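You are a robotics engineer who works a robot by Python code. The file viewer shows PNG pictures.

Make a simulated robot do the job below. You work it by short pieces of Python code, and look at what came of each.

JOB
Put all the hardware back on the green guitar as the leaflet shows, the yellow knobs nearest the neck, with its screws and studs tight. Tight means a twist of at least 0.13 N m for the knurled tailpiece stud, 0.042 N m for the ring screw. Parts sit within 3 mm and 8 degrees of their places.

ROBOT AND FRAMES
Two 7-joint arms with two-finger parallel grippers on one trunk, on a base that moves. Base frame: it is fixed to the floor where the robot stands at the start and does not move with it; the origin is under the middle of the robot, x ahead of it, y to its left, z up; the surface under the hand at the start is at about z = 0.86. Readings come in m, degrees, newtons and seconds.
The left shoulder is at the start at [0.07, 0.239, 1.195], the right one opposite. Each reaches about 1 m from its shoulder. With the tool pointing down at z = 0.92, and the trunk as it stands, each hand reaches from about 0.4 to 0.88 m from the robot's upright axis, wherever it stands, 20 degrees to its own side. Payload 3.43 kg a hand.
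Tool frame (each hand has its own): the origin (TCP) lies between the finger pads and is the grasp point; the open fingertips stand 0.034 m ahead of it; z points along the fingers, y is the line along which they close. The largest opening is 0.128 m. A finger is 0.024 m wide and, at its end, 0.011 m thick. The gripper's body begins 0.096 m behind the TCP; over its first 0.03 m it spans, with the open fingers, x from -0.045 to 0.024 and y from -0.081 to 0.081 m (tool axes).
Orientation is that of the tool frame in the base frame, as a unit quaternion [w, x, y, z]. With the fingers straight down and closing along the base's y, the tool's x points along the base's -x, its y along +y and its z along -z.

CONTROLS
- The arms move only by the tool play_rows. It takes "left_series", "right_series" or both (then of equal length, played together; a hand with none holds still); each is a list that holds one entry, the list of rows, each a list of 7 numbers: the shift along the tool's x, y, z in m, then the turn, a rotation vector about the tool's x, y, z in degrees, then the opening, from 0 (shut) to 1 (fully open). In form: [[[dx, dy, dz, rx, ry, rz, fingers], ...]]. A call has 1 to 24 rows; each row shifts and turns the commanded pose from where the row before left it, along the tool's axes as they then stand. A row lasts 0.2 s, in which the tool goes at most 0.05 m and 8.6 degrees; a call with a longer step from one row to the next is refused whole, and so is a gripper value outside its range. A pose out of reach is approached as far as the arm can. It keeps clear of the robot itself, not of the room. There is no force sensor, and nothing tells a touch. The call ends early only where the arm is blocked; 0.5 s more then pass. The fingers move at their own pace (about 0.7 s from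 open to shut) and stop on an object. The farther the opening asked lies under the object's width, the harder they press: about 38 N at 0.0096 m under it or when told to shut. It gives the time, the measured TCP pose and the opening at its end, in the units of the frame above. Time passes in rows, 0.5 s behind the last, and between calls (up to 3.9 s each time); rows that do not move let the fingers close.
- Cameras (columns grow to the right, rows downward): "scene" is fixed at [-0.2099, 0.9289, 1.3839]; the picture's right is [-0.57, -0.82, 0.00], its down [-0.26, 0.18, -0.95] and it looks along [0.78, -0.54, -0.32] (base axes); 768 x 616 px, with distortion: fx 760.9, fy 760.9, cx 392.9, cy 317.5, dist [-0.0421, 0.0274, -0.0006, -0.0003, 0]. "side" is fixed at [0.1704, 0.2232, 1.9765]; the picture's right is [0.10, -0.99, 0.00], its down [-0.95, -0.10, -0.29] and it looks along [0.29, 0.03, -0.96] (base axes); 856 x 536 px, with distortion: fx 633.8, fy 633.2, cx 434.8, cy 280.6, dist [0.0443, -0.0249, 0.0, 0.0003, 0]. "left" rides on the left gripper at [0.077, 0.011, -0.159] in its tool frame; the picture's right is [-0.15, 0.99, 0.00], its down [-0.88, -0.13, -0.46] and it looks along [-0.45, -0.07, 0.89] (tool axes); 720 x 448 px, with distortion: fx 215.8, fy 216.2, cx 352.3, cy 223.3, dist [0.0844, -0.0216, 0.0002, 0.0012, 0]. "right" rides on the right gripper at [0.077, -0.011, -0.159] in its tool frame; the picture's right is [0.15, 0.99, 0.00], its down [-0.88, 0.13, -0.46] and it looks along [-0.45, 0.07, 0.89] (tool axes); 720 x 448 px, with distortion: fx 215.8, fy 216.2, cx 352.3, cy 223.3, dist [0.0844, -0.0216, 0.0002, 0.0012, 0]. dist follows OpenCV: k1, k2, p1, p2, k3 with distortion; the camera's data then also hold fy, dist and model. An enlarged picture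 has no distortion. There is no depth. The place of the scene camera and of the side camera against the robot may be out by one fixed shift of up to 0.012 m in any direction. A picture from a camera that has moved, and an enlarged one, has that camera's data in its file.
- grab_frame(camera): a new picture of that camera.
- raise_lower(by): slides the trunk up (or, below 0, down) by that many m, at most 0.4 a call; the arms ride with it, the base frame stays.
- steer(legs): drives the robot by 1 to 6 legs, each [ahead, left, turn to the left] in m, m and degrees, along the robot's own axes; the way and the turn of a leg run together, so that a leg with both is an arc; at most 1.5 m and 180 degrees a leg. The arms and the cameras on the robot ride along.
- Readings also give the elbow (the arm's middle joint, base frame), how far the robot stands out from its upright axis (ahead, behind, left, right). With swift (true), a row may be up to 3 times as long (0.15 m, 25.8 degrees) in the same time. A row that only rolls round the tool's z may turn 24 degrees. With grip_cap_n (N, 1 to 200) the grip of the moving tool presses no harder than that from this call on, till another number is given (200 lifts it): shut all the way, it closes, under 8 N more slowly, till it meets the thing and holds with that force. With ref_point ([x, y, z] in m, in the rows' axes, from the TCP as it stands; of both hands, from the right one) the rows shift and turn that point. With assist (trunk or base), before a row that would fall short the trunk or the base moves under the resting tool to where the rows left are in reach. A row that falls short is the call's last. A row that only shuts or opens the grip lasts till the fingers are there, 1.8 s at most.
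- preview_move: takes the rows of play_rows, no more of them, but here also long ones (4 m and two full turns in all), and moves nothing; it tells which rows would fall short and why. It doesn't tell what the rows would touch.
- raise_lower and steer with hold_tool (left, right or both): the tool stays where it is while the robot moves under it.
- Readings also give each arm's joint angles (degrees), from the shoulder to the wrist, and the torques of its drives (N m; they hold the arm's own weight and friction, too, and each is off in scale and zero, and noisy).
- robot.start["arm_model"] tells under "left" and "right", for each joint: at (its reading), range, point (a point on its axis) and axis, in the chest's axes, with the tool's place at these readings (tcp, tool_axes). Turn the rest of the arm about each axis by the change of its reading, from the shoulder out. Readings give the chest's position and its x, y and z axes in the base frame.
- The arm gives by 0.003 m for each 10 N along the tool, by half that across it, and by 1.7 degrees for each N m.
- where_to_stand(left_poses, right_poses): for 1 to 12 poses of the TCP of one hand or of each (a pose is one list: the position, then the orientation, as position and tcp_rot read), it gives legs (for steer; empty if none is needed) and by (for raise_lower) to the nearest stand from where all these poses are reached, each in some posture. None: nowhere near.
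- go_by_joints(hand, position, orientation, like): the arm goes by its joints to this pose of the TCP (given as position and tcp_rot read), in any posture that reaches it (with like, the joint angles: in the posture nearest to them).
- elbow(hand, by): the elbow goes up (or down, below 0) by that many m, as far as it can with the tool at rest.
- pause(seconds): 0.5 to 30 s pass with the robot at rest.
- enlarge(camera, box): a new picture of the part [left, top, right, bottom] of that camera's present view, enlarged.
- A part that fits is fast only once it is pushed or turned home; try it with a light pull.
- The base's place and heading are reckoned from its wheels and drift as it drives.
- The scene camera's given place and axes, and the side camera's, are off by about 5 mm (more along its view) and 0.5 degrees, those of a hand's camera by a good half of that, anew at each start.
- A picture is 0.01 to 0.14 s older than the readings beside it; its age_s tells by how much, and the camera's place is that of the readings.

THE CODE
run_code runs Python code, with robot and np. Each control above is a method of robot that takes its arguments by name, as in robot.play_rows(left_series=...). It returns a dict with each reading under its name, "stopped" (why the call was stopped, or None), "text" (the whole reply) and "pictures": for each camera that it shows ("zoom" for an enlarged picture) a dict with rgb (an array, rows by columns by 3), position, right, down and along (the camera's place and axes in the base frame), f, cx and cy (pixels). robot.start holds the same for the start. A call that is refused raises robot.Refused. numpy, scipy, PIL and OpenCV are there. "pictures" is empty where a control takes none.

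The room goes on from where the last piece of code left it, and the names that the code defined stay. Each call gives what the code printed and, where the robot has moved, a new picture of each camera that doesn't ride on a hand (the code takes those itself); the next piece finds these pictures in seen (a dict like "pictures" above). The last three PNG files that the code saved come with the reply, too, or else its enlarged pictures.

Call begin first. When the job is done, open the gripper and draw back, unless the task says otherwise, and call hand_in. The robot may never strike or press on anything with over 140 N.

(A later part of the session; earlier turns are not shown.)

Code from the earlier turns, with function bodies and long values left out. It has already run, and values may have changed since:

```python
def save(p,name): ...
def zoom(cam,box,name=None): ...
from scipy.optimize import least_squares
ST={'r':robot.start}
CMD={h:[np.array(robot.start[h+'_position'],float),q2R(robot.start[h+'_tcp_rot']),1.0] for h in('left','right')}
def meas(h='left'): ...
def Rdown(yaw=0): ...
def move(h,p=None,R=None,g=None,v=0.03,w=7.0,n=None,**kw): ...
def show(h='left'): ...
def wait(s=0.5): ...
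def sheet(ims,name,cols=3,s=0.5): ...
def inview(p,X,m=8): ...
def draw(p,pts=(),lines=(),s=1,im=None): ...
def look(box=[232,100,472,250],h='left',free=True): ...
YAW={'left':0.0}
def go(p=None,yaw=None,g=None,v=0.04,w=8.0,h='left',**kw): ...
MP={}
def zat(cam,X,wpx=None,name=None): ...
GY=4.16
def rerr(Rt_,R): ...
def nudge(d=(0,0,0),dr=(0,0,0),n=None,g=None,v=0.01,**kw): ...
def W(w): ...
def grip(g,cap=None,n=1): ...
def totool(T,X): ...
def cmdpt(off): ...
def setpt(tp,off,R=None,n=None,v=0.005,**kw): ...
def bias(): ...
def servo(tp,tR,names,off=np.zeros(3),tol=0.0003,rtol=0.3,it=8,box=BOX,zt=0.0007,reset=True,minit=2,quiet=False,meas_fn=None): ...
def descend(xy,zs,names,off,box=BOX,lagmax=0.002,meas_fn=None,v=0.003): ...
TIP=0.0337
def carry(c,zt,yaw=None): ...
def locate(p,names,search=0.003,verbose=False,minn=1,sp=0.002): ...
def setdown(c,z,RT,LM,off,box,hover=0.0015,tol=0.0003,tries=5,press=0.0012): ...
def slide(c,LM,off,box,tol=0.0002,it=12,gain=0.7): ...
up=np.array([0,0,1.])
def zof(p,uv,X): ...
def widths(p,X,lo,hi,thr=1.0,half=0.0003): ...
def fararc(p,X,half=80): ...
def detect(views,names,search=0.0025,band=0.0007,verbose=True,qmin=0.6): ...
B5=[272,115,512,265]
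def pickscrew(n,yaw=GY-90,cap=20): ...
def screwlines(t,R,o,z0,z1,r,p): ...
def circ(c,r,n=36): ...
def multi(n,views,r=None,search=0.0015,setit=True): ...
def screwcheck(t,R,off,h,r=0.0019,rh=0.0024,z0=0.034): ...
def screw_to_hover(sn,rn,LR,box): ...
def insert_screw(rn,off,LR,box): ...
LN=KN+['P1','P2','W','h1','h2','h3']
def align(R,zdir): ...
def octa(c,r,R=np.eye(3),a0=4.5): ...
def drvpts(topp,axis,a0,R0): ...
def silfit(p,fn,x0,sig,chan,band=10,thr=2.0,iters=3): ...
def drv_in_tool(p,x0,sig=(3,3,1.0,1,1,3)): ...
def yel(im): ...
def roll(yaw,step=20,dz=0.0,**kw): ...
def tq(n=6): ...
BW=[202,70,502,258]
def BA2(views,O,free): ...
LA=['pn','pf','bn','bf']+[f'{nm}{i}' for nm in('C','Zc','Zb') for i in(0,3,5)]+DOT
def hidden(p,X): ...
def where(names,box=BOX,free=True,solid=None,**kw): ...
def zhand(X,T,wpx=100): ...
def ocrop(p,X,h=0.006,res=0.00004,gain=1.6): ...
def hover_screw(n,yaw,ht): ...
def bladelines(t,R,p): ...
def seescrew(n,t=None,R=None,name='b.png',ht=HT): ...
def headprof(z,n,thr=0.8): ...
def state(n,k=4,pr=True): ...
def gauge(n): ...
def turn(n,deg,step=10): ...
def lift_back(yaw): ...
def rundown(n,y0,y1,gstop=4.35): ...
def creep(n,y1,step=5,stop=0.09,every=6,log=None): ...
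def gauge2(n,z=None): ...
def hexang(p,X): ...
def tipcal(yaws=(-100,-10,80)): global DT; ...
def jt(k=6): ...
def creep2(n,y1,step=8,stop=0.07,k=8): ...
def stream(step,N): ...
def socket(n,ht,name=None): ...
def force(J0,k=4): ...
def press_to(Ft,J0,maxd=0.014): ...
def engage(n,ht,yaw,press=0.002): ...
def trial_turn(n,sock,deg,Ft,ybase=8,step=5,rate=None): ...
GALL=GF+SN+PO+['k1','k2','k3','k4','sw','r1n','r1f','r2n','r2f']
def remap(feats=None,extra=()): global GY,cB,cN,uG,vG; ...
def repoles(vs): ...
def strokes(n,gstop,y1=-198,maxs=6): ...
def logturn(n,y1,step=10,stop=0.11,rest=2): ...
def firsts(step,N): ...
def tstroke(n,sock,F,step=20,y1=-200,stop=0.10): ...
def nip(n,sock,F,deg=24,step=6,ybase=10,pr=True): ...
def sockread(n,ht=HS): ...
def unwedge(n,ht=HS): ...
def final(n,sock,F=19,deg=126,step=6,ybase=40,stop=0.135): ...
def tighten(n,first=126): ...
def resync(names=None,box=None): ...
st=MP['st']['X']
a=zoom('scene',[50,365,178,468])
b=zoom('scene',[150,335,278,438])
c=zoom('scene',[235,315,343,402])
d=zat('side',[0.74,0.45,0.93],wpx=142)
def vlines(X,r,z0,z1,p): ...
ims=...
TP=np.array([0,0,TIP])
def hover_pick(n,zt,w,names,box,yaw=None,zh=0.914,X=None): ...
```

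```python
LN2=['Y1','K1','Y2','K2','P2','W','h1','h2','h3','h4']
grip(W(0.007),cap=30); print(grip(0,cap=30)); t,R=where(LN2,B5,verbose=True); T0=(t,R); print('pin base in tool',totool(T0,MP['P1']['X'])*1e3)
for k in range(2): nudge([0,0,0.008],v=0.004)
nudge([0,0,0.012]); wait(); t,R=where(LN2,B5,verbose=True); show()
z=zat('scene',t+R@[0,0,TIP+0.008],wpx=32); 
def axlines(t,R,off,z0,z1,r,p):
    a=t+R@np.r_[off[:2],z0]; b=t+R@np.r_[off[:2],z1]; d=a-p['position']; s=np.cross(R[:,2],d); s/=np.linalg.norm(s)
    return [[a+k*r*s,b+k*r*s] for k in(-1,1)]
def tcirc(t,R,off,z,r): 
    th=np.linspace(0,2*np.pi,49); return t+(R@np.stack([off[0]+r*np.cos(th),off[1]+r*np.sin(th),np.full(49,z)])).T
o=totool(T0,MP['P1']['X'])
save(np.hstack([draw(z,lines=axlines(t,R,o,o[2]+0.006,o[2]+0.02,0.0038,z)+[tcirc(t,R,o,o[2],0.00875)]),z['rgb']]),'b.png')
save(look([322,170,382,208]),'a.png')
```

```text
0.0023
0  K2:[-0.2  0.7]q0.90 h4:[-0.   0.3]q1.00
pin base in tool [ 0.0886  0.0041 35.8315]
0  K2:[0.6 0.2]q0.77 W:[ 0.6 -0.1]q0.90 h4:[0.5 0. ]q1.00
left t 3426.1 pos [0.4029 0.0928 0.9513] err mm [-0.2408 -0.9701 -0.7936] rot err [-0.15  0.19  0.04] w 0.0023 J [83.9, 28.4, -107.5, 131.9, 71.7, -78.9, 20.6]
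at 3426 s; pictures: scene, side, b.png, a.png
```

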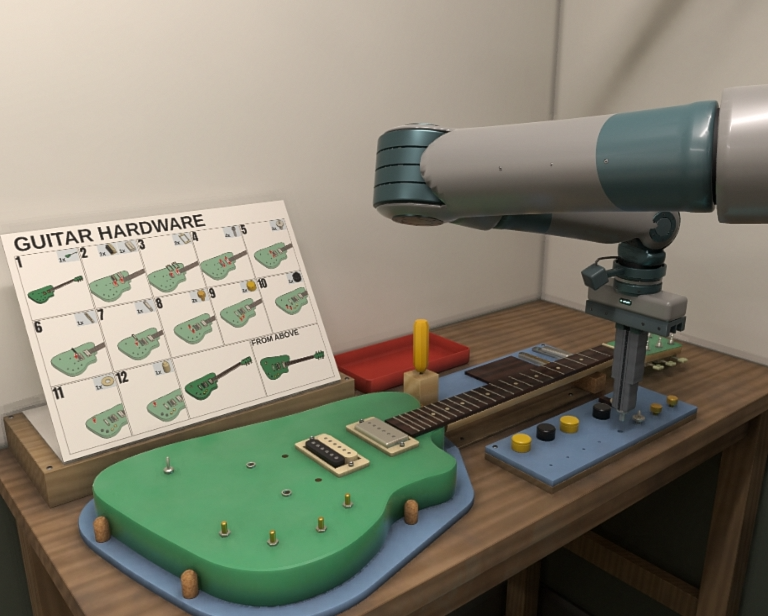

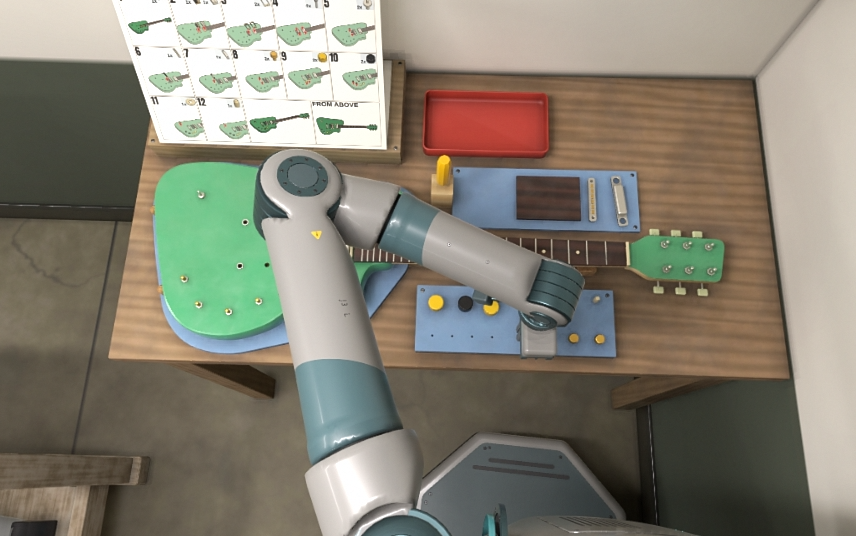

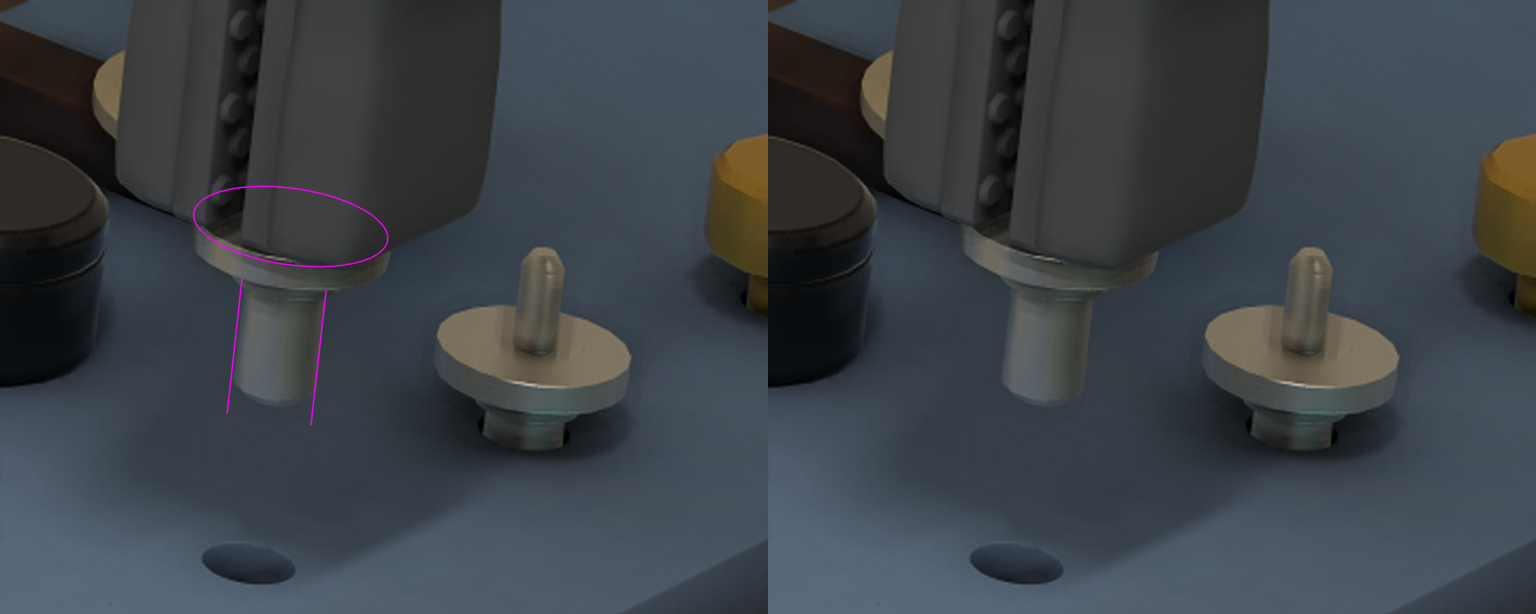

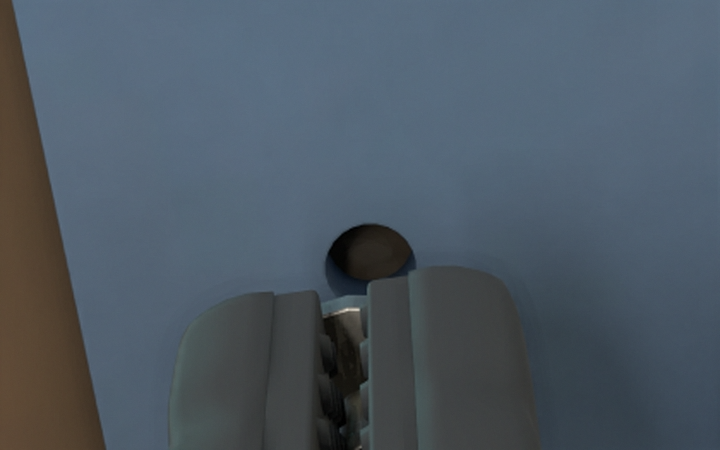

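```python
def axcal(off,zs,diam,yaws,names=None,box=None,half=0.001,wpx=32,tol=0.5,cams=('scene',),name='b.png',thr=0.6):
    """lateral place (tool x,y) of a held cylinder at the tool heights zs"""
    names=names or LA; box=box or BW; A={z:[] for z in zs}; ims=[]
    for yw in yaws:
        roll(yw); wait(); t,R=where(names,box)
        for cam in cams:
            z=zat(cam,t+R@np.r_[off[:2],np.mean(zs)],wpx=wpx)
            for zz in zs:
                X=t+R@np.r_[off[:2],zz]; d=X-z['position']; d[2]=0; d/=np.linalg.norm(d); s=np.cross(up,d)
                E=widths(z,X,-diam/2-0.002,diam/2+0.002,thr,half)
                pr=max(((a[1]*c[1],(a[0]+c[0])/2,c[0]-a[0]) for a in E for c in E if abs(c[0]-a[0]-diam*1e3)<tol),default=None)
                print('  ',round(yw),cam,zz,np.round(pr,2) if pr else E,len(ST['p']['used']))
                if pr: A[zz].append(np.r_[(s@R)[:2],pr[1]*1e-3])
            ims.append(draw(z,lines=axlines(t,R,off,min(zs),off[2],diam/2,z)+[tcirc(t,R,off,off[2],diam/2)]))
    out={}
    for zz in zs:
        M=np.array(A[zz])
        if len(M)<2: continue
        x=np.linalg.lstsq(M[:,:2],M[:,2],rcond=None)[0]; out[zz]=off[:2]+x; print('z',zz,'xy',(out[zz]*1e3).round(2),'res',((M[:,:2]@x-M[:,2])*1e3).round(2))
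    sheet(ims,name,cols=2,s=0.8); return out
OFF=np.array([0.0001,0,0.0528]); h=MP['pn']['X']
go(np.r_[CMD['left'][0][:2],1.03]); go([h[0],h[1],1.03]); go([h[0],h[1],0.995],v=0.02); wait(); show()
c=axcal(OFF,(0.0455,0.0505),0.0075,(GY+90,GY,GY-180,GY-90))
```

```text
left t 3431.5 pos [0.4785 0.5461 0.9947] err mm [-1.7677 -2.384  -0.3   ] rot err [-0.15  0.19  0.04] w 0.0023 J [92.3, 81.4, -106.0, 107.0, 86.0, -76.6, -59.6]
   94 scene 0.0455 [40.32 -0.2   7.4 ] 9
   94 scene 0.0505 [54.6  -0.18  7.35] 9
   4 scene 0.0455 [66.96 -0.2   7.4 ] 7
   4 scene 0.0505 [17.86 -0.15  7.3 ] 7
   -176 scene 0.0455 [39.6  -0.25  7.4 ] 13
   -176 scene 0.0505 [35.52 -0.25  7.4 ] 13
   -86 scene 0.0455 [84.24 -0.23  7.45] 8
   -86 scene 0.0505 [24.6  -0.22  7.35] 8
z 0.0455 xy [0.08 0.01] res [0.21 0.22 0.23 0.21]
z 0.0505 xy [0.05 0.03] res [0.2 0.2 0.2 0.2]
at 3444 s; pictures: scene, side, b.png
```

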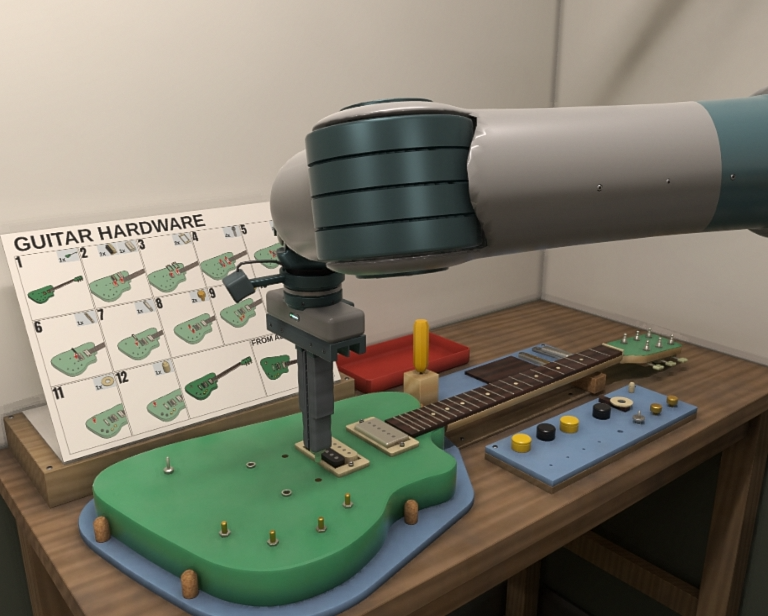

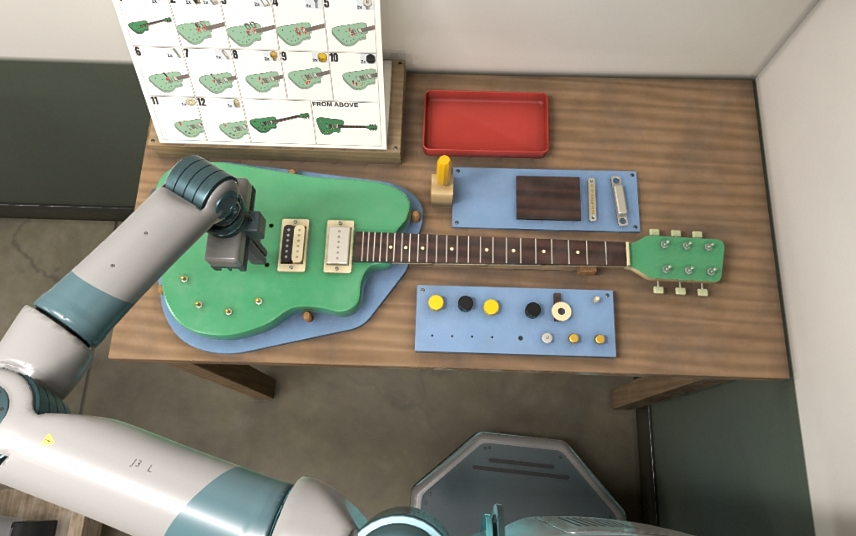

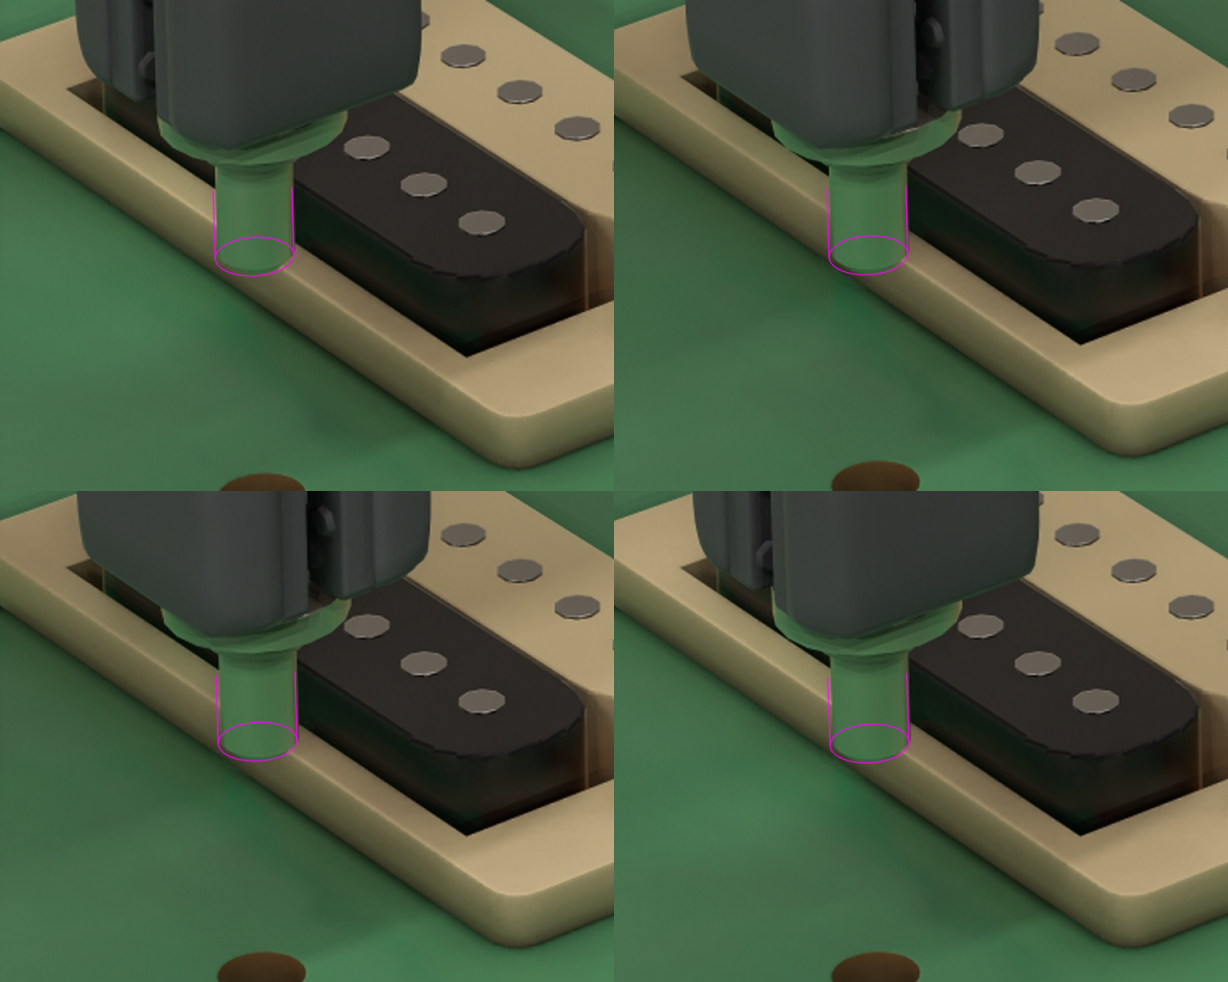

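```python
OFF=np.array([0.00006,0.00002,0.0528]); GT=0.9166
def insert(h,OFF,ztop,zs,yaw=None,names=None,box=None,lagmax=0.0015,tol=0.0003):
    yaw=GY-90 if yaw is None else yaw; names=names or LA; box=box or BW
    setpt([h[0],h[1],ztop+0.006],OFF,Rdown(yaw),v=0.01); wait()
    servo([h[0],h[1],ztop+0.005],Rdown(yaw),names,OFF,box=box,minit=3,it=4,tol=0.0004,quiet=True)
    servo([h[0],h[1],ztop+0.0015],Rdown(yaw),names,OFF,box=box,minit=3,it=7,tol=tol,quiet=True,reset=False)
    return descend(h,[ztop-z for z in zs],names,OFF,box,lagmax=lagmax)
t,R,ok=insert(MP['pn']['X'],OFF,GT,(0.002,0.005,0.008,0.010,0.012,0.014))
print('depth',(GT-(t+R@OFF)[2])*1e3); zat('scene',MP['pn']['X']+[0,0,0.003],wpx=32,name='b.png')
```

```text
servo 2 e [-0.05  0.32 -0.47] rot [-0.03 -0.2  -0.19] b [-0.36 -0.04  0.81] 7 0.73
  servo 6 e [-0.49  0.12 -0.34] rot [-0.03 -0.23 -0.21] b [-0.56  0.05  0.74] 7 0.73
  z cmd 0.9146 act 0.9149 dev [-0.38  0.24  0.28] tilt [-0.17  0.39  0.42] w 0.0023 7
  z cmd 0.9116 act 0.9119 dev [-0.05  0.    0.27] tilt [-0.13  0.55  0.43] w 0.0023 7
  z cmd 0.9086 act 0.9092 dev [0.03 0.18 0.58] tilt [-0.12  0.44 -0.02] w 0.0023 7
  z cmd 0.9066 act 0.9065 dev [ 0.23  0.01 -0.07] tilt [-0.2   0.46 -0.04] w 0.0023 7
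  z cmd 0.9046 act 0.9051 dev [ 0.08 -0.38  0.51] tilt [-0.06  0.43 -0.05] w 0.0023 7
  z cmd 0.9026 act 0.9051 dev [ 0.12 -0.37  2.52] tilt [-0.05  0.46 -0.03] w 0.0023 7
  contact
depth 11.484476828721114
at 3465 s; pictures: scene, side, b.png
```

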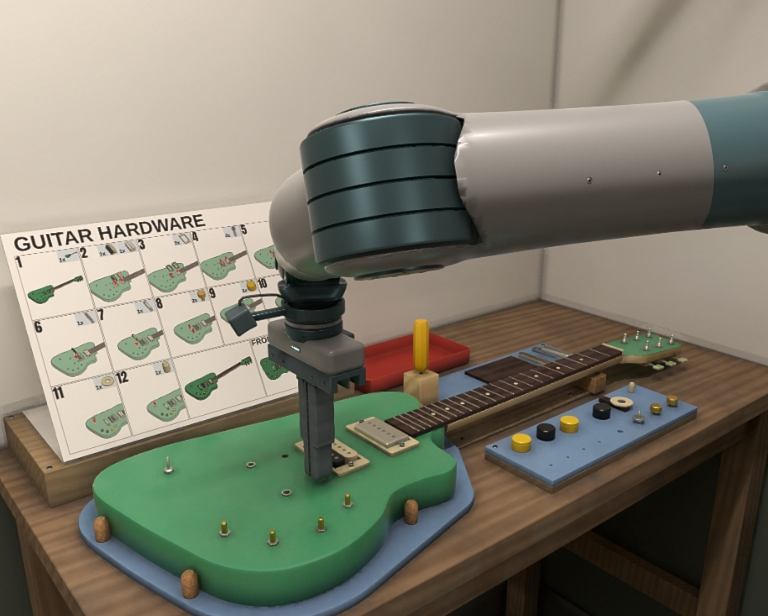

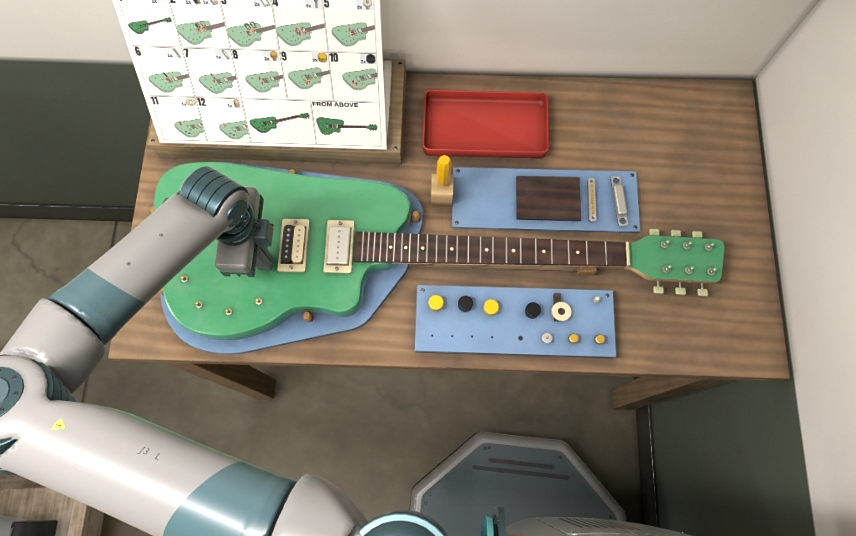

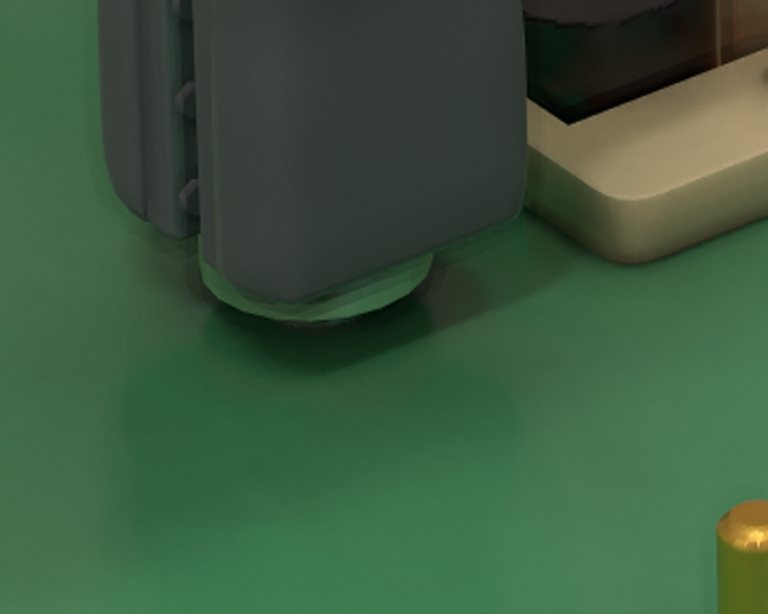

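```python
h=MP['pn']['X']
def depth(OFF,ztop,names=None,box=None):
    t,R=where(names or LA,box or BW,free=False); a=t+R@OFF; print('  depth %.2f lag %.1f'%((ztop-a[2])*1e3,(a-cmdpt(OFF)-bias())[2]*1e3),'w',ST['r']['left_gripper_width']); return a
for k in range(2): nudge([0,0,-0.003],v=0.002); wait(); a=depth(OFF,GT)
setpt(a-bias(),OFF,v=0.004); wait(); a=depth(OFF,GT)
for k in range(2): nudge([0,0,0.001],n=1); wait(); depth(OFF,GT)
zat('scene',MP['pn']['X']+[0,0,0.003],wpx=32,name='b.png')
```

```text
depth 11.63 lag 5.4 w 0.0023
  depth 11.62 lag 8.4 w 0.0023
  depth 10.79 lag 0.8 w 0.0023
  depth 9.68 lag 0.9 w 0.0023
  depth 9.29 lag 0.3 w 0.0023
at 3471 s; pictures: scene, side, b.png
```

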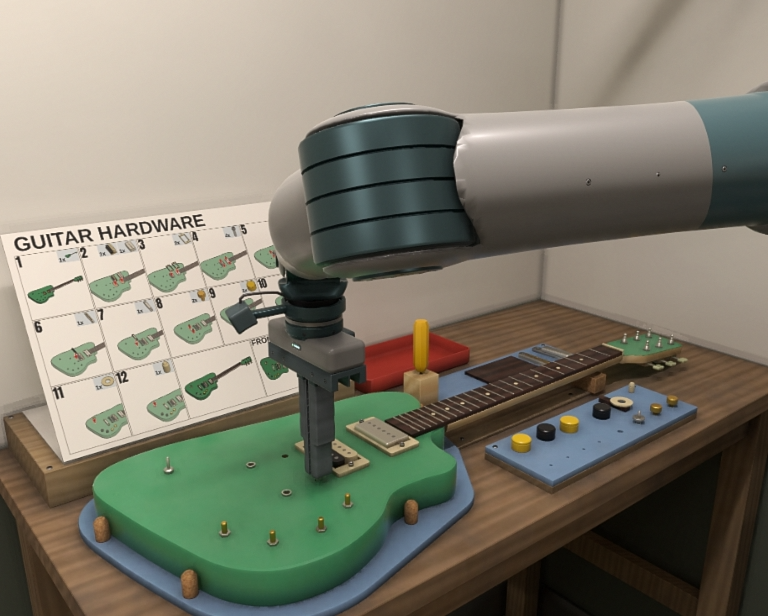

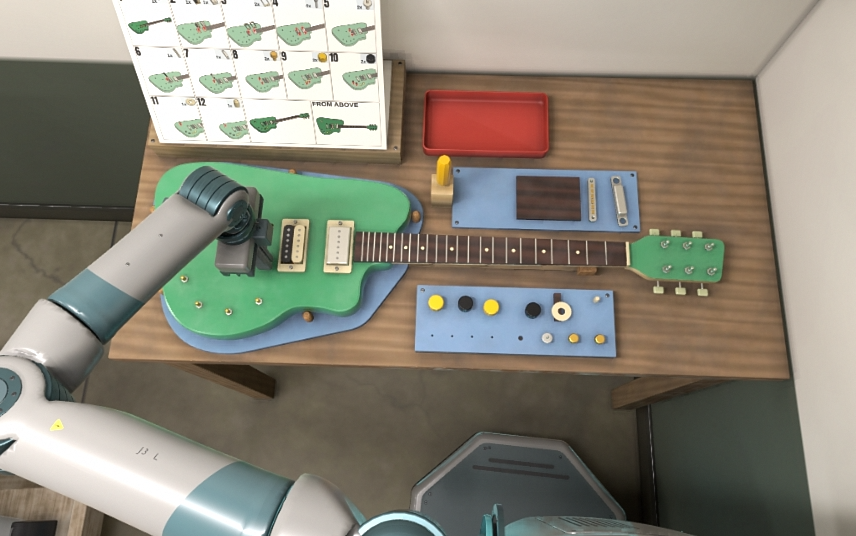

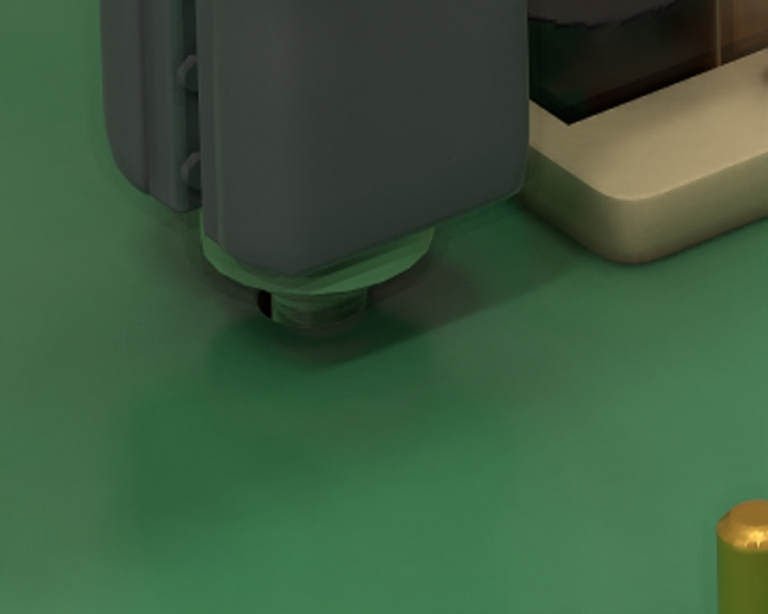

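```python
setpt(np.array([h[0],h[1],GT-0.0128])-bias(),OFF,v=0.002); wait(); depth(OFF,GT)
grip(W(0.007)); grip(W(0.016)); nudge([0,0,0.02],v=0.01); go(np.r_[CMD['left'][0][:2],1.03]); wait()
z=zat('scene',h+[0,0,0.005],wpx=24); save(draw(z,lines=[circ(np.r_[h[:2],0.9222],0.00875)]),'a.png')
LN2=['Y1','K1','Y2','K2','P2','W','h1','h2','h3','h4']
go([0.42,0.10,1.03]); t,R=hover_pick('P2',0.8905,0.016,LN2,B5)
grip(W(0.007),cap=30); print(grip(0,cap=30)); LN3=[k for k in LN2 if k!='P2']; T0=where(LN3,B5,verbose=True); o=totool(T0,MP['P2']['X']); print('pin base in tool',o*1e3)
for k in range(2): nudge([0,0,0.008],v=0.004)
nudge([0,0,0.03]); go([0.45,0.30,1.25]); wait(); t,R=meas('left'); show()
z=zat('scene',t+R@[0,0,TIP+0.008],wpx=32,name='b.png')
```

```text
depth 11.61 lag 1.2 w 0.0023
  servo 2 e [-0.24 -0.02 -0.61] rot [ 0.01 -0.21  0.25] b [-0.44 -0.74  0.44] 3 0.32
  servo 4 e [-0.27 -0.16 -0.  ] rot [ 0.22  0.16 -0.2 ] b [ 0.3  -0.65 -0.06] 3 0.35
0.0023
0  K2:[-0.3  0.8]q0.97 W:[-0.2  0.7]q0.94
pin base in tool [ 0.3888 -0.1145 34.6921]
left t 3502.9 pos [0.4484 0.3024 1.2475] err mm [-1.6  2.4 -2.5] rot err [-0.09  0.15  0.06] w 0.0023 J [116.2, 59.8, -91.7, 125.6, 112.7, -99.1, -18.2]
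at 3503 s; pictures: scene, side, a.png, b.png
```

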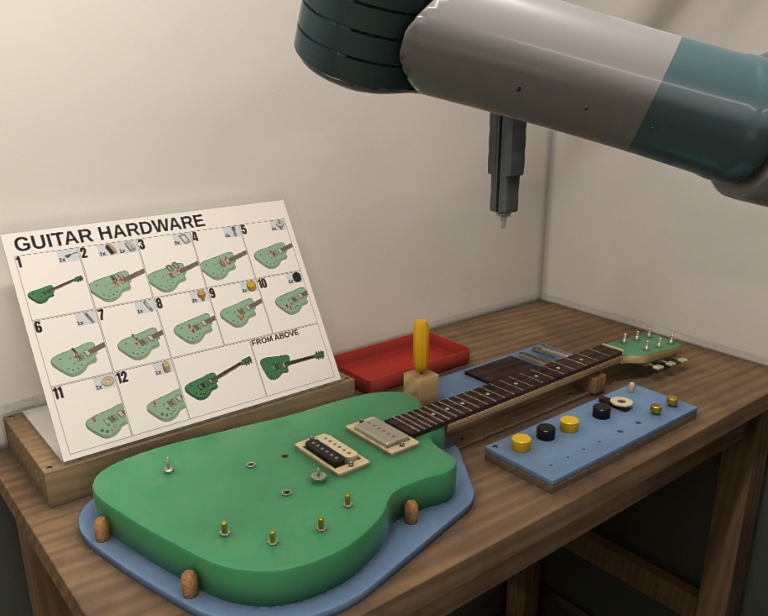

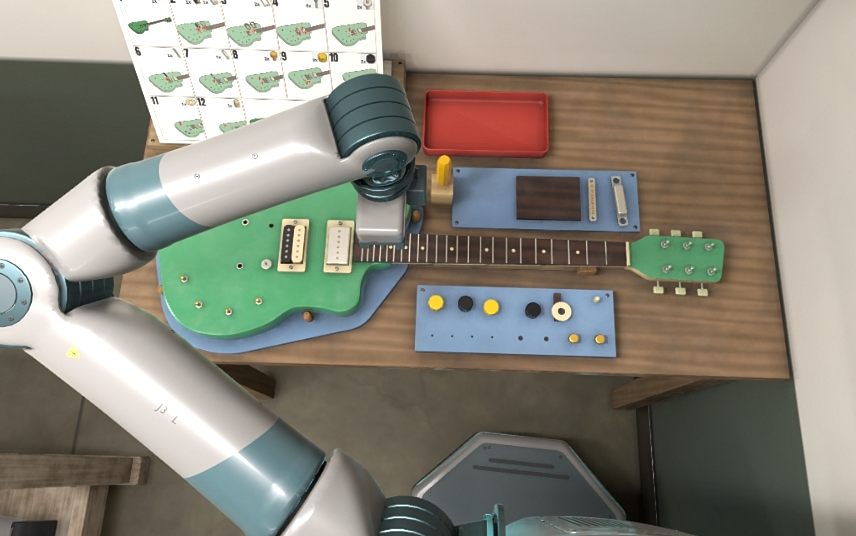

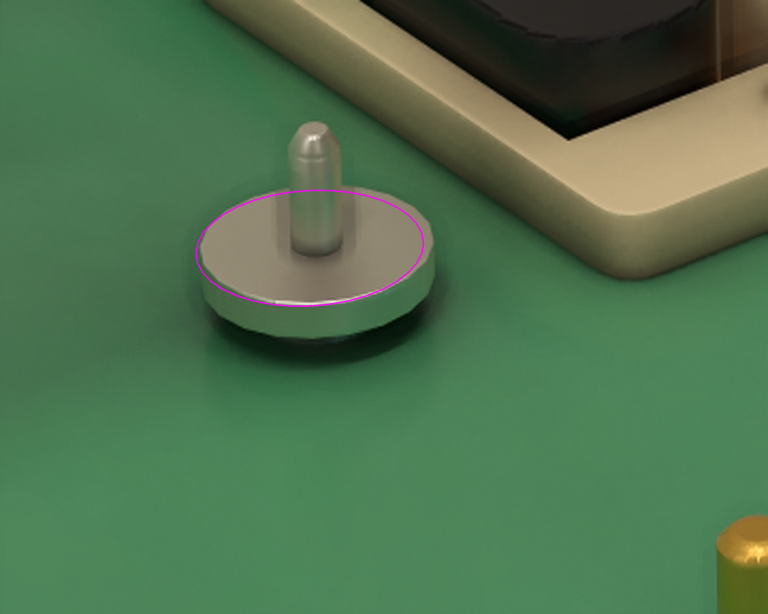

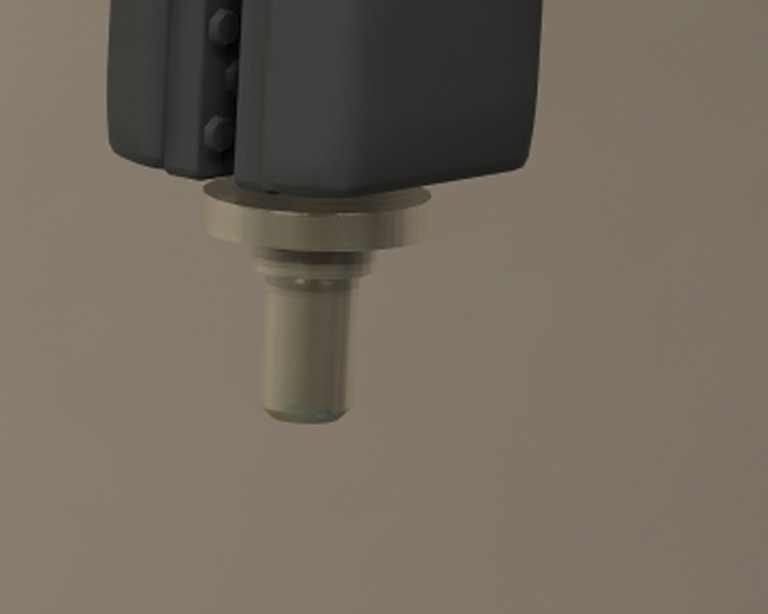

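```python
OFF=np.array([0.0003,0,0.0522]); h=MP['pf']['X']
LA=[k for k in LA if k!='pn']
go([h[0],h[1],1.03]); go([h[0],h[1],0.995],v=0.02); wait(); show()
c=axcal(OFF,(0.0495,),0.0074,(GY+90,GY,GY-180,GY-90)); OFF[:2]=c[0.0495]
t,R,ok=insert(h,OFF,GT,(0.002,0.005,0.008,0.010,0.012,0.014))
d=(GT-(t+R@OFF)[2])*1e3; print('depth',d)
if d>10.8:
    nudge([0,0,-0.003],v=0.002); wait(); a=depth(OFF,GT); setpt(a-bias()-[0,0,0.001],OFF,v=0.003); wait()
    grip(W(0.007)); grip(W(0.016)); nudge([0,0,0.02],v=0.01); go(np.r_[CMD['left'][0][:2],1.03]); wait()
z=zat('scene',(h+MP['pn']['X'])/2+[0,0,0.005],wpx=80); save(draw(z,lines=[circ(np.r_[MP[k]['X'][:2],0.9226],0.009) for k in('pn','pf')]),'a.png')
```

```text
left t 3507.3 pos [0.5551 0.5553 0.9946] err mm [ 0.9888  1.4442 -0.4   ] rot err [-0.09  0.15  0.06] w 0.0023 J [91.3, 72.3, -103.7, 93.0, 89.5, -77.2, -64.8]
   94 scene 0.0495 [2.88 0.35 7.4 ] 7
   4 scene 0.0495 [3.96 0.25 7.2 ] 11
   -176 scene 0.0495 [ 4.32 -0.4   7.1 ] 11
   -86 scene 0.0495 [ 2.31 -0.62  7.35] 5
z 0.0495 xy [-0.28  0.03] res [0.14 0.08 0.07 0.14]
  servo 3 e [0.25 0.33 0.33] rot [0.37 0.08 0.05] b [-0.9  -0.07 -0.58] 4 0.58
  servo 6 e [-0.81  1.04  0.01] rot [0.06 0.12 0.1 ] b [ 0.34 -1.11 -0.13] 4 0.63
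  z cmd 0.9146 act 0.9139 dev [ 0.06 -0.38 -0.73] tilt [0.25 0.14 0.03] w 0.0023 3
  z cmd 0.9116 act 0.9116 dev [ 0.42 -0.21  0.  ] tilt [ 0.04  0.01 -0.03] w 0.0023 3
  z cmd 0.9086 act 0.9090 dev [ 0.26 -0.39  0.36] tilt [0.18 0.14 0.01] w 0.0023 3
  z cmd 0.9066 act 0.9065 dev [ 0.22 -0.42 -0.05] tilt [0.17 0.04 0.06] w 0.0023 3
  z cmd 0.9046 act 0.9055 dev [ 0.32 -0.36  0.95] tilt [0.05 0.11 0.02] w 0.0023 3
  z cmd 0.9026 act 0.9055 dev [ 0.35 -0.36  2.93] tilt [0.04 0.1  0.04] w 0.0023 3
  contact
depth 11.06912588763409
  depth 11.11 lag 5.9 w 0.0023
at 3546 s; pictures: scene, side, b.png, a.png
```

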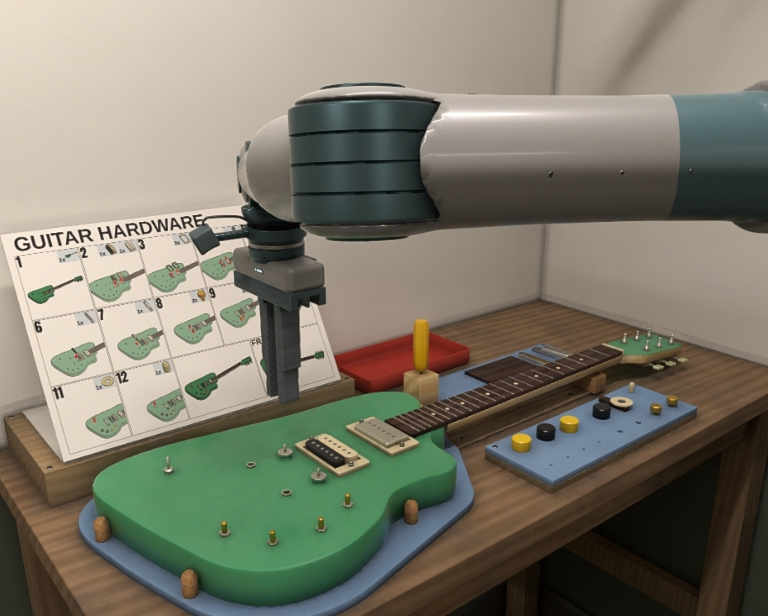

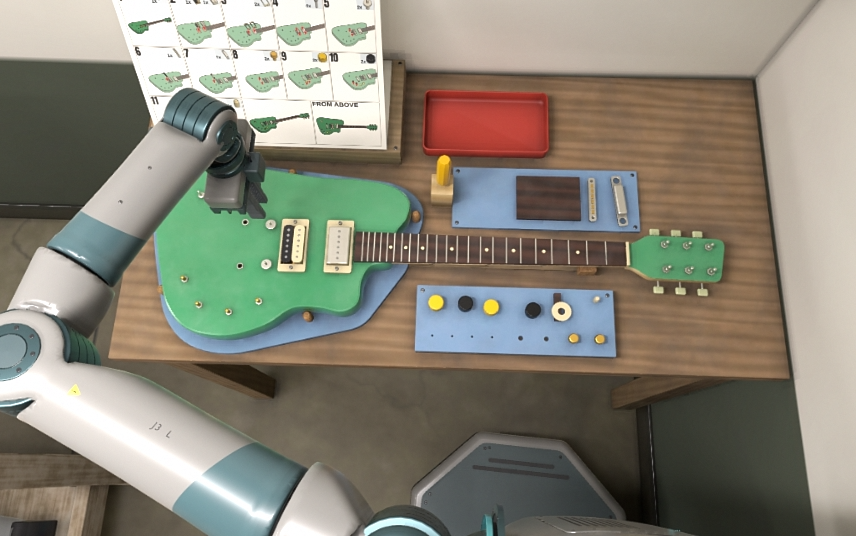

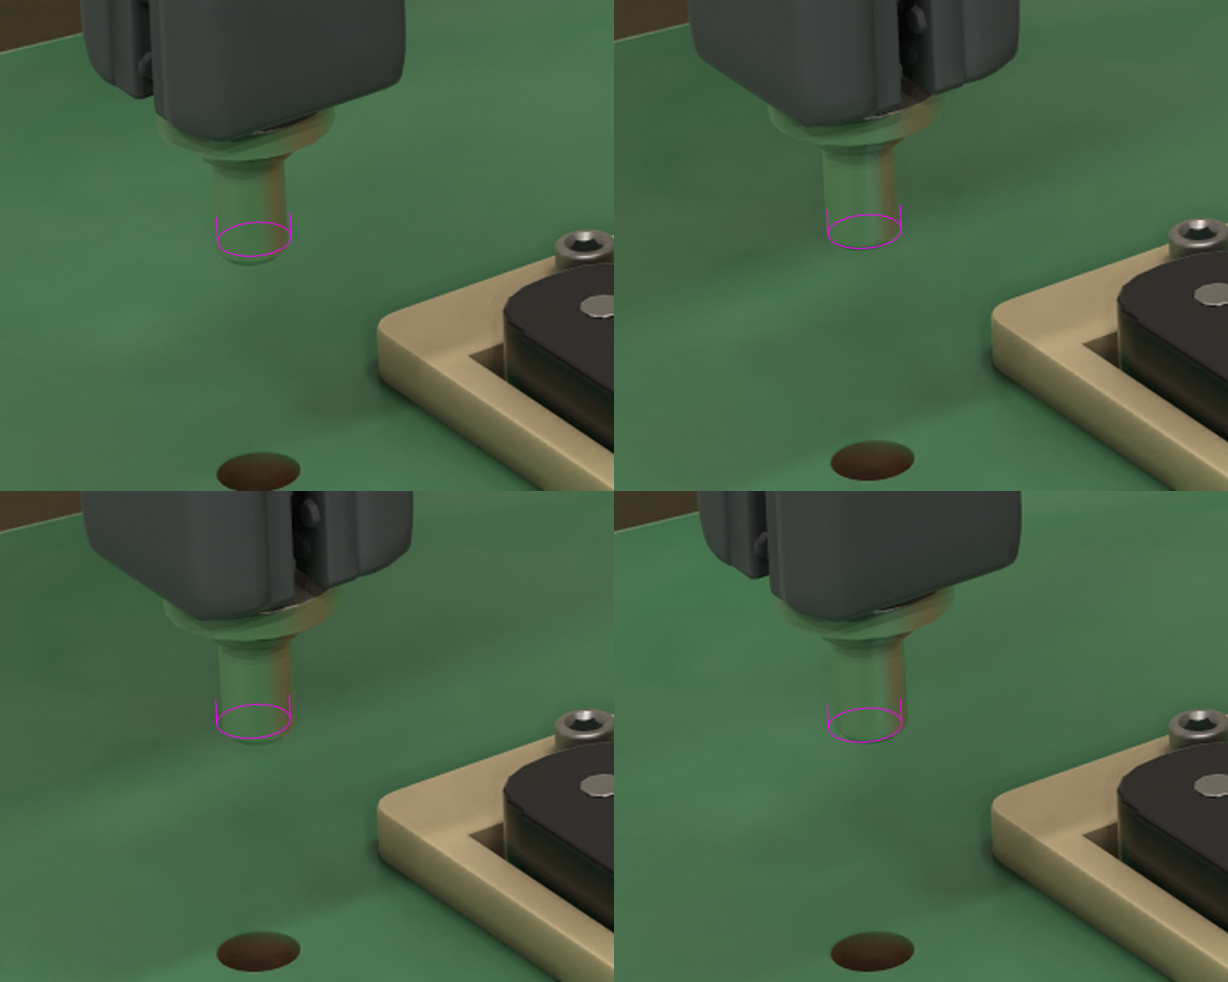

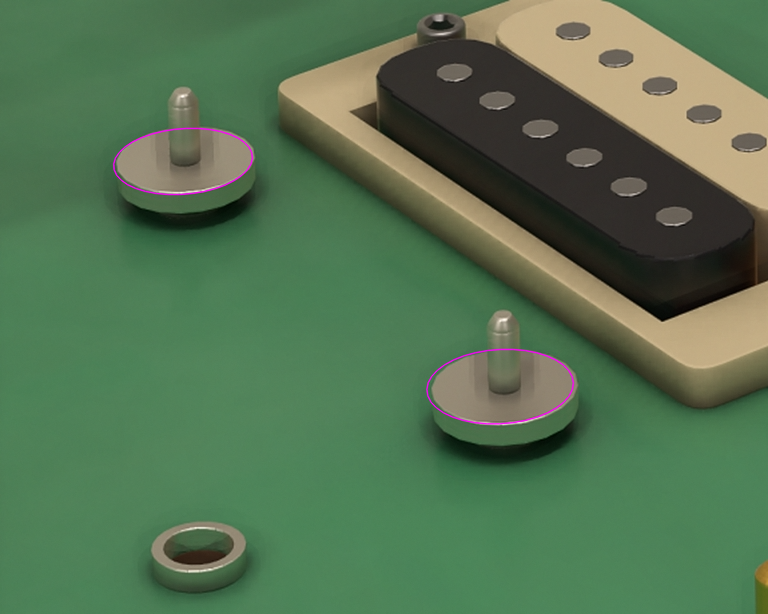

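```python
print(GALL)
LA=[k for k in LA if k not in('pn','pf')]+['C2','Zc2','Zb2']
GF=['bn','bf','d1','d2','d3']+['Zc0','Zc3','Zc5','Zb0','Zb3','Zb5']
V=[]
for p,yw in(([0.50,0.58,0.99],GY-90),([0.46,0.60,0.99],GY),([0.50,0.62,0.99],GY+90),([0.52,0.60,0.99],GY-180)):
    go(p,yw,g=W(0.10)); wait(); T=where(LA,BW); print(len(ST['p']['used']),ST['p']['resid']); V.append((ST['p'],T))
    V[-1]+=({k:zhand(MP[k]['X'],T,wpx=60) for k in('k1','k2','k3','k4','sw','pn','pf')},)
sheet([draw(v[0],pts=[MP[k]['X'] for k in LA+['k1','k2','k3','k4','sw']]) for v in V],'a.png',cols=2,s=1)
```

```text
['pn', 'pf', 'bn', 'bf', 'd1', 'd2', 'd3', 'sNn', 'sNf', 'sBn', 'sBf', 'C0', 'C2', 'C3', 'C5', 'Zc0', 'Zc2', 'Zc3', 'Zc5', 'Zb0', 'Zb2', 'Zb3', 'Zb5', 'k1', 'k2', 'k3', 'k4', 'sw', 'r1n', 'r1f', 'r2n', 'r2f']
7 0.8236592577215447
2 0.4908018485919001
5 0.8521187741780807
7 0.7863788285013129
at 3564 s; pictures: scene, side, a.png
```

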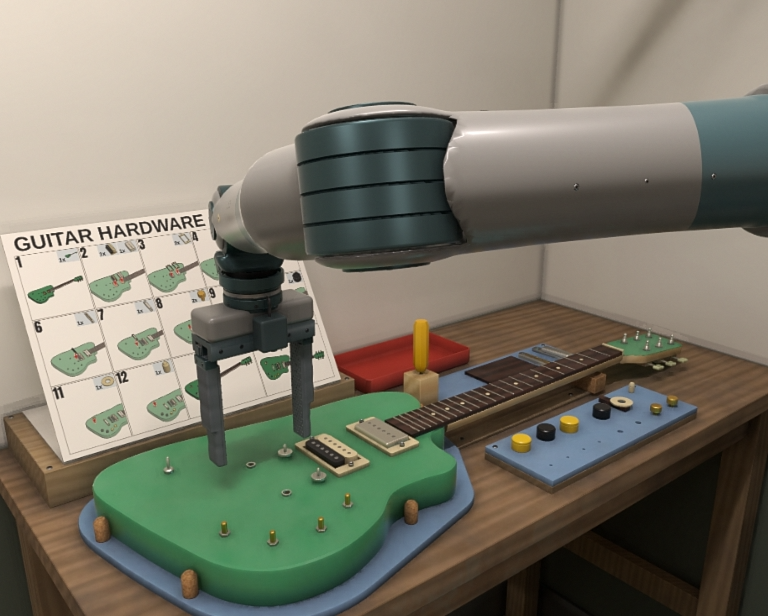

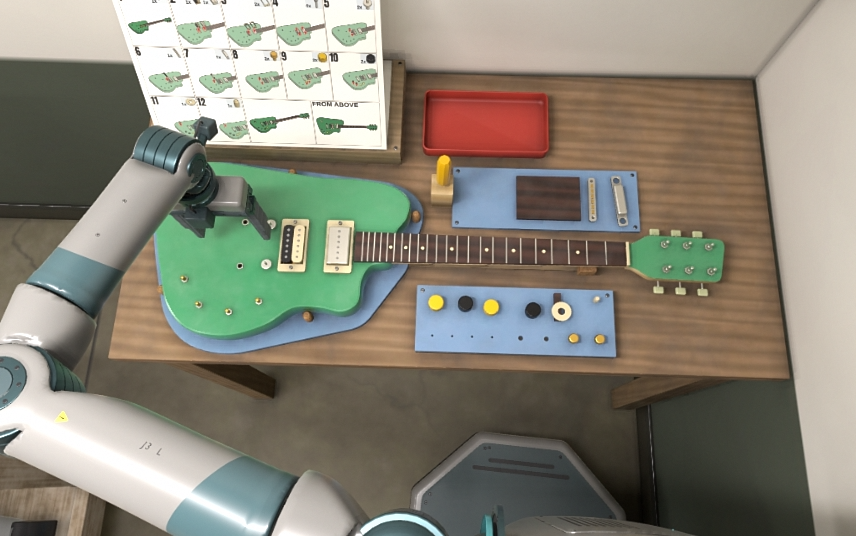

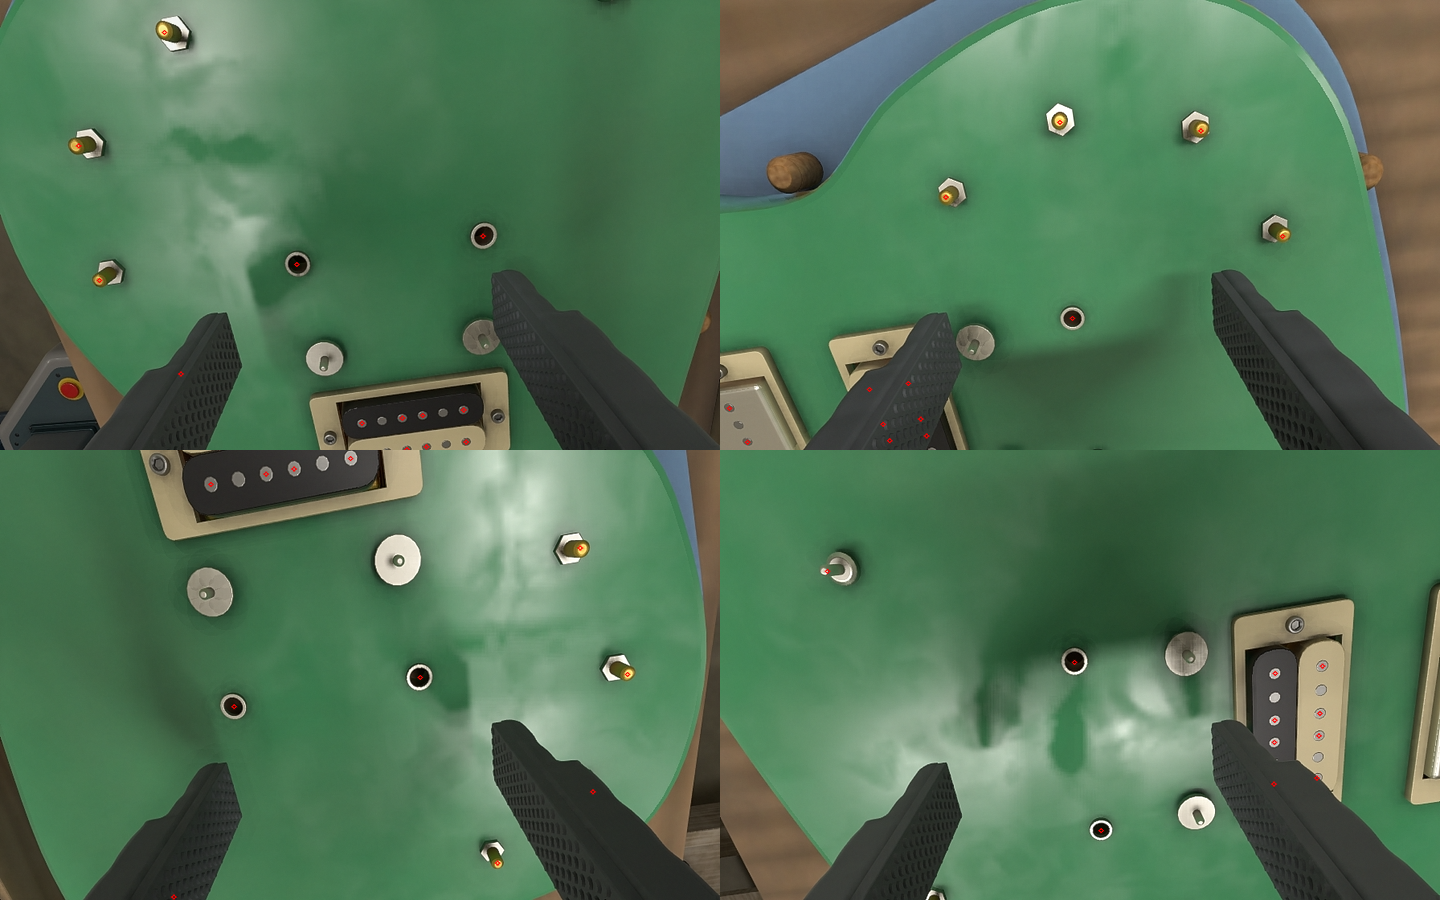

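```python
go([0.52,0.55,1.08],GY-90,g=W(0.04)); go([0.55,0.10,1.08]); go([0.66,-0.02,1.04],GY); wait(); show()
repoles([zat('scene',[0.525,0.465,0.928]),zat('side',[0.525,0.465,0.928])])
FX={k:[zat('scene',MP[k]['X']-[0,0,0.004],wpx=32),zat('side',MP[k]['X']-[0,0,0.004],wpx=32)] for k in('k1','k2','k3','k4','sw')}
def cylfit(X,diam,zz,views,half=0.0008,tol=0.5,thr=0.6,span=0.003):
    X=np.r_[X[:2],zz]; A=[]
    for p in views:
        if not inview(p,X,20): continue
        d=X-p['position']; el=np.degrees(np.arctan2(np.hypot(*d[:2]),-d[2]))
        if el<12: continue
        d[2]=0; d/=np.linalg.norm(d); s=np.cross(up,d); E=widths(p,X,-diam/2-span,diam/2+span,thr,half)
        pr=max(((a[1]*c[1],(a[0]+c[0])/2,c[0]-a[0]) for a in E for c in E if abs(c[0]-a[0]-diam*1e3)<tol),default=None)
        if pr: A.append(np.r_[s[:2],pr[1]*1e-3,pr[2]])
    A=np.array(A); so=least_squares(lambda x:(A[:,:2]@x-A[:,2]*1e3),np.zeros(2),loss='cauchy',f_scale=0.15)
    print('  shift',so.x.round(2),'res',so.fun.round(2),'dia',A[:,3].round(1)); return X+np.r_[so.x*1e-3,0]
for k in('k1','k2','k3','k4','sw'):
    print(k); vs=FX[k]+[v[2][k] for v in V]
    X=cylfit(MP[k]['X'],0.006 if k!='sw' else 0.0036,0.928 if k!='sw' else 0.934,vs); MP[k]['X'][:2]=X[:2]
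ims=[]
for k in('k1','k4','sw'):
    X=MP[k]['X']; r=0.003 if k!='sw' else 0.0018
    for p in FX[k]: ims.append(draw(p,lines=[circ(np.r_[X[:2],z_],r) for z_ in((0.9196,0.9306) if k!='sw' else (0.9216,0.9366))]))
sheet(ims,'a.png',cols=2,s=0.8)
```

```text
left t 3573.2 pos [ 0.6617 -0.0218  1.0393] err mm [ 1.7 -1.8 -0.7] rot err [-0.03  0.15  0.26] w 0.0397 J [92.7, 9.0, -99.8, 77.0, 94.4, -81.2, 71.8]
C0 [-0.41 -0.08  1.75] 3 0.1
Zc0 [-0.35 -0.07  4.36] 9 0.7
k1
  shift [0.07 0.39] res [ 0.25 -0.09 -2.75 -0.1   0.08 -0.17] dia [6.  6.  6.1 6.  6.  5.8]
k2
  shift [-0.38 -0.36] res [ 0.03 -0.08 -0.16  0.24] dia [6.  6.  5.9 5.9]
k3
  shift [-0.66 -0.23] res [-0.04 -0.07  0.    0.06 -0.05] dia [5.9 5.8 5.9 6.  5.9]
k4
  shift [-0.3   0.49] res [ 0.03 -0.07  0.04  0.01  0.18 -0.09] dia [5.9 5.8 5.9 6.  5.9 5.9]
sw
  shift [ 0.12 -0.23] res [-1.01 -0.84  0.67  0.02 -1.45  0.01] dia [4.  3.9 3.2 3.4 3.6 4. ]
at 3573 s; pictures: scene, side, a.png
```

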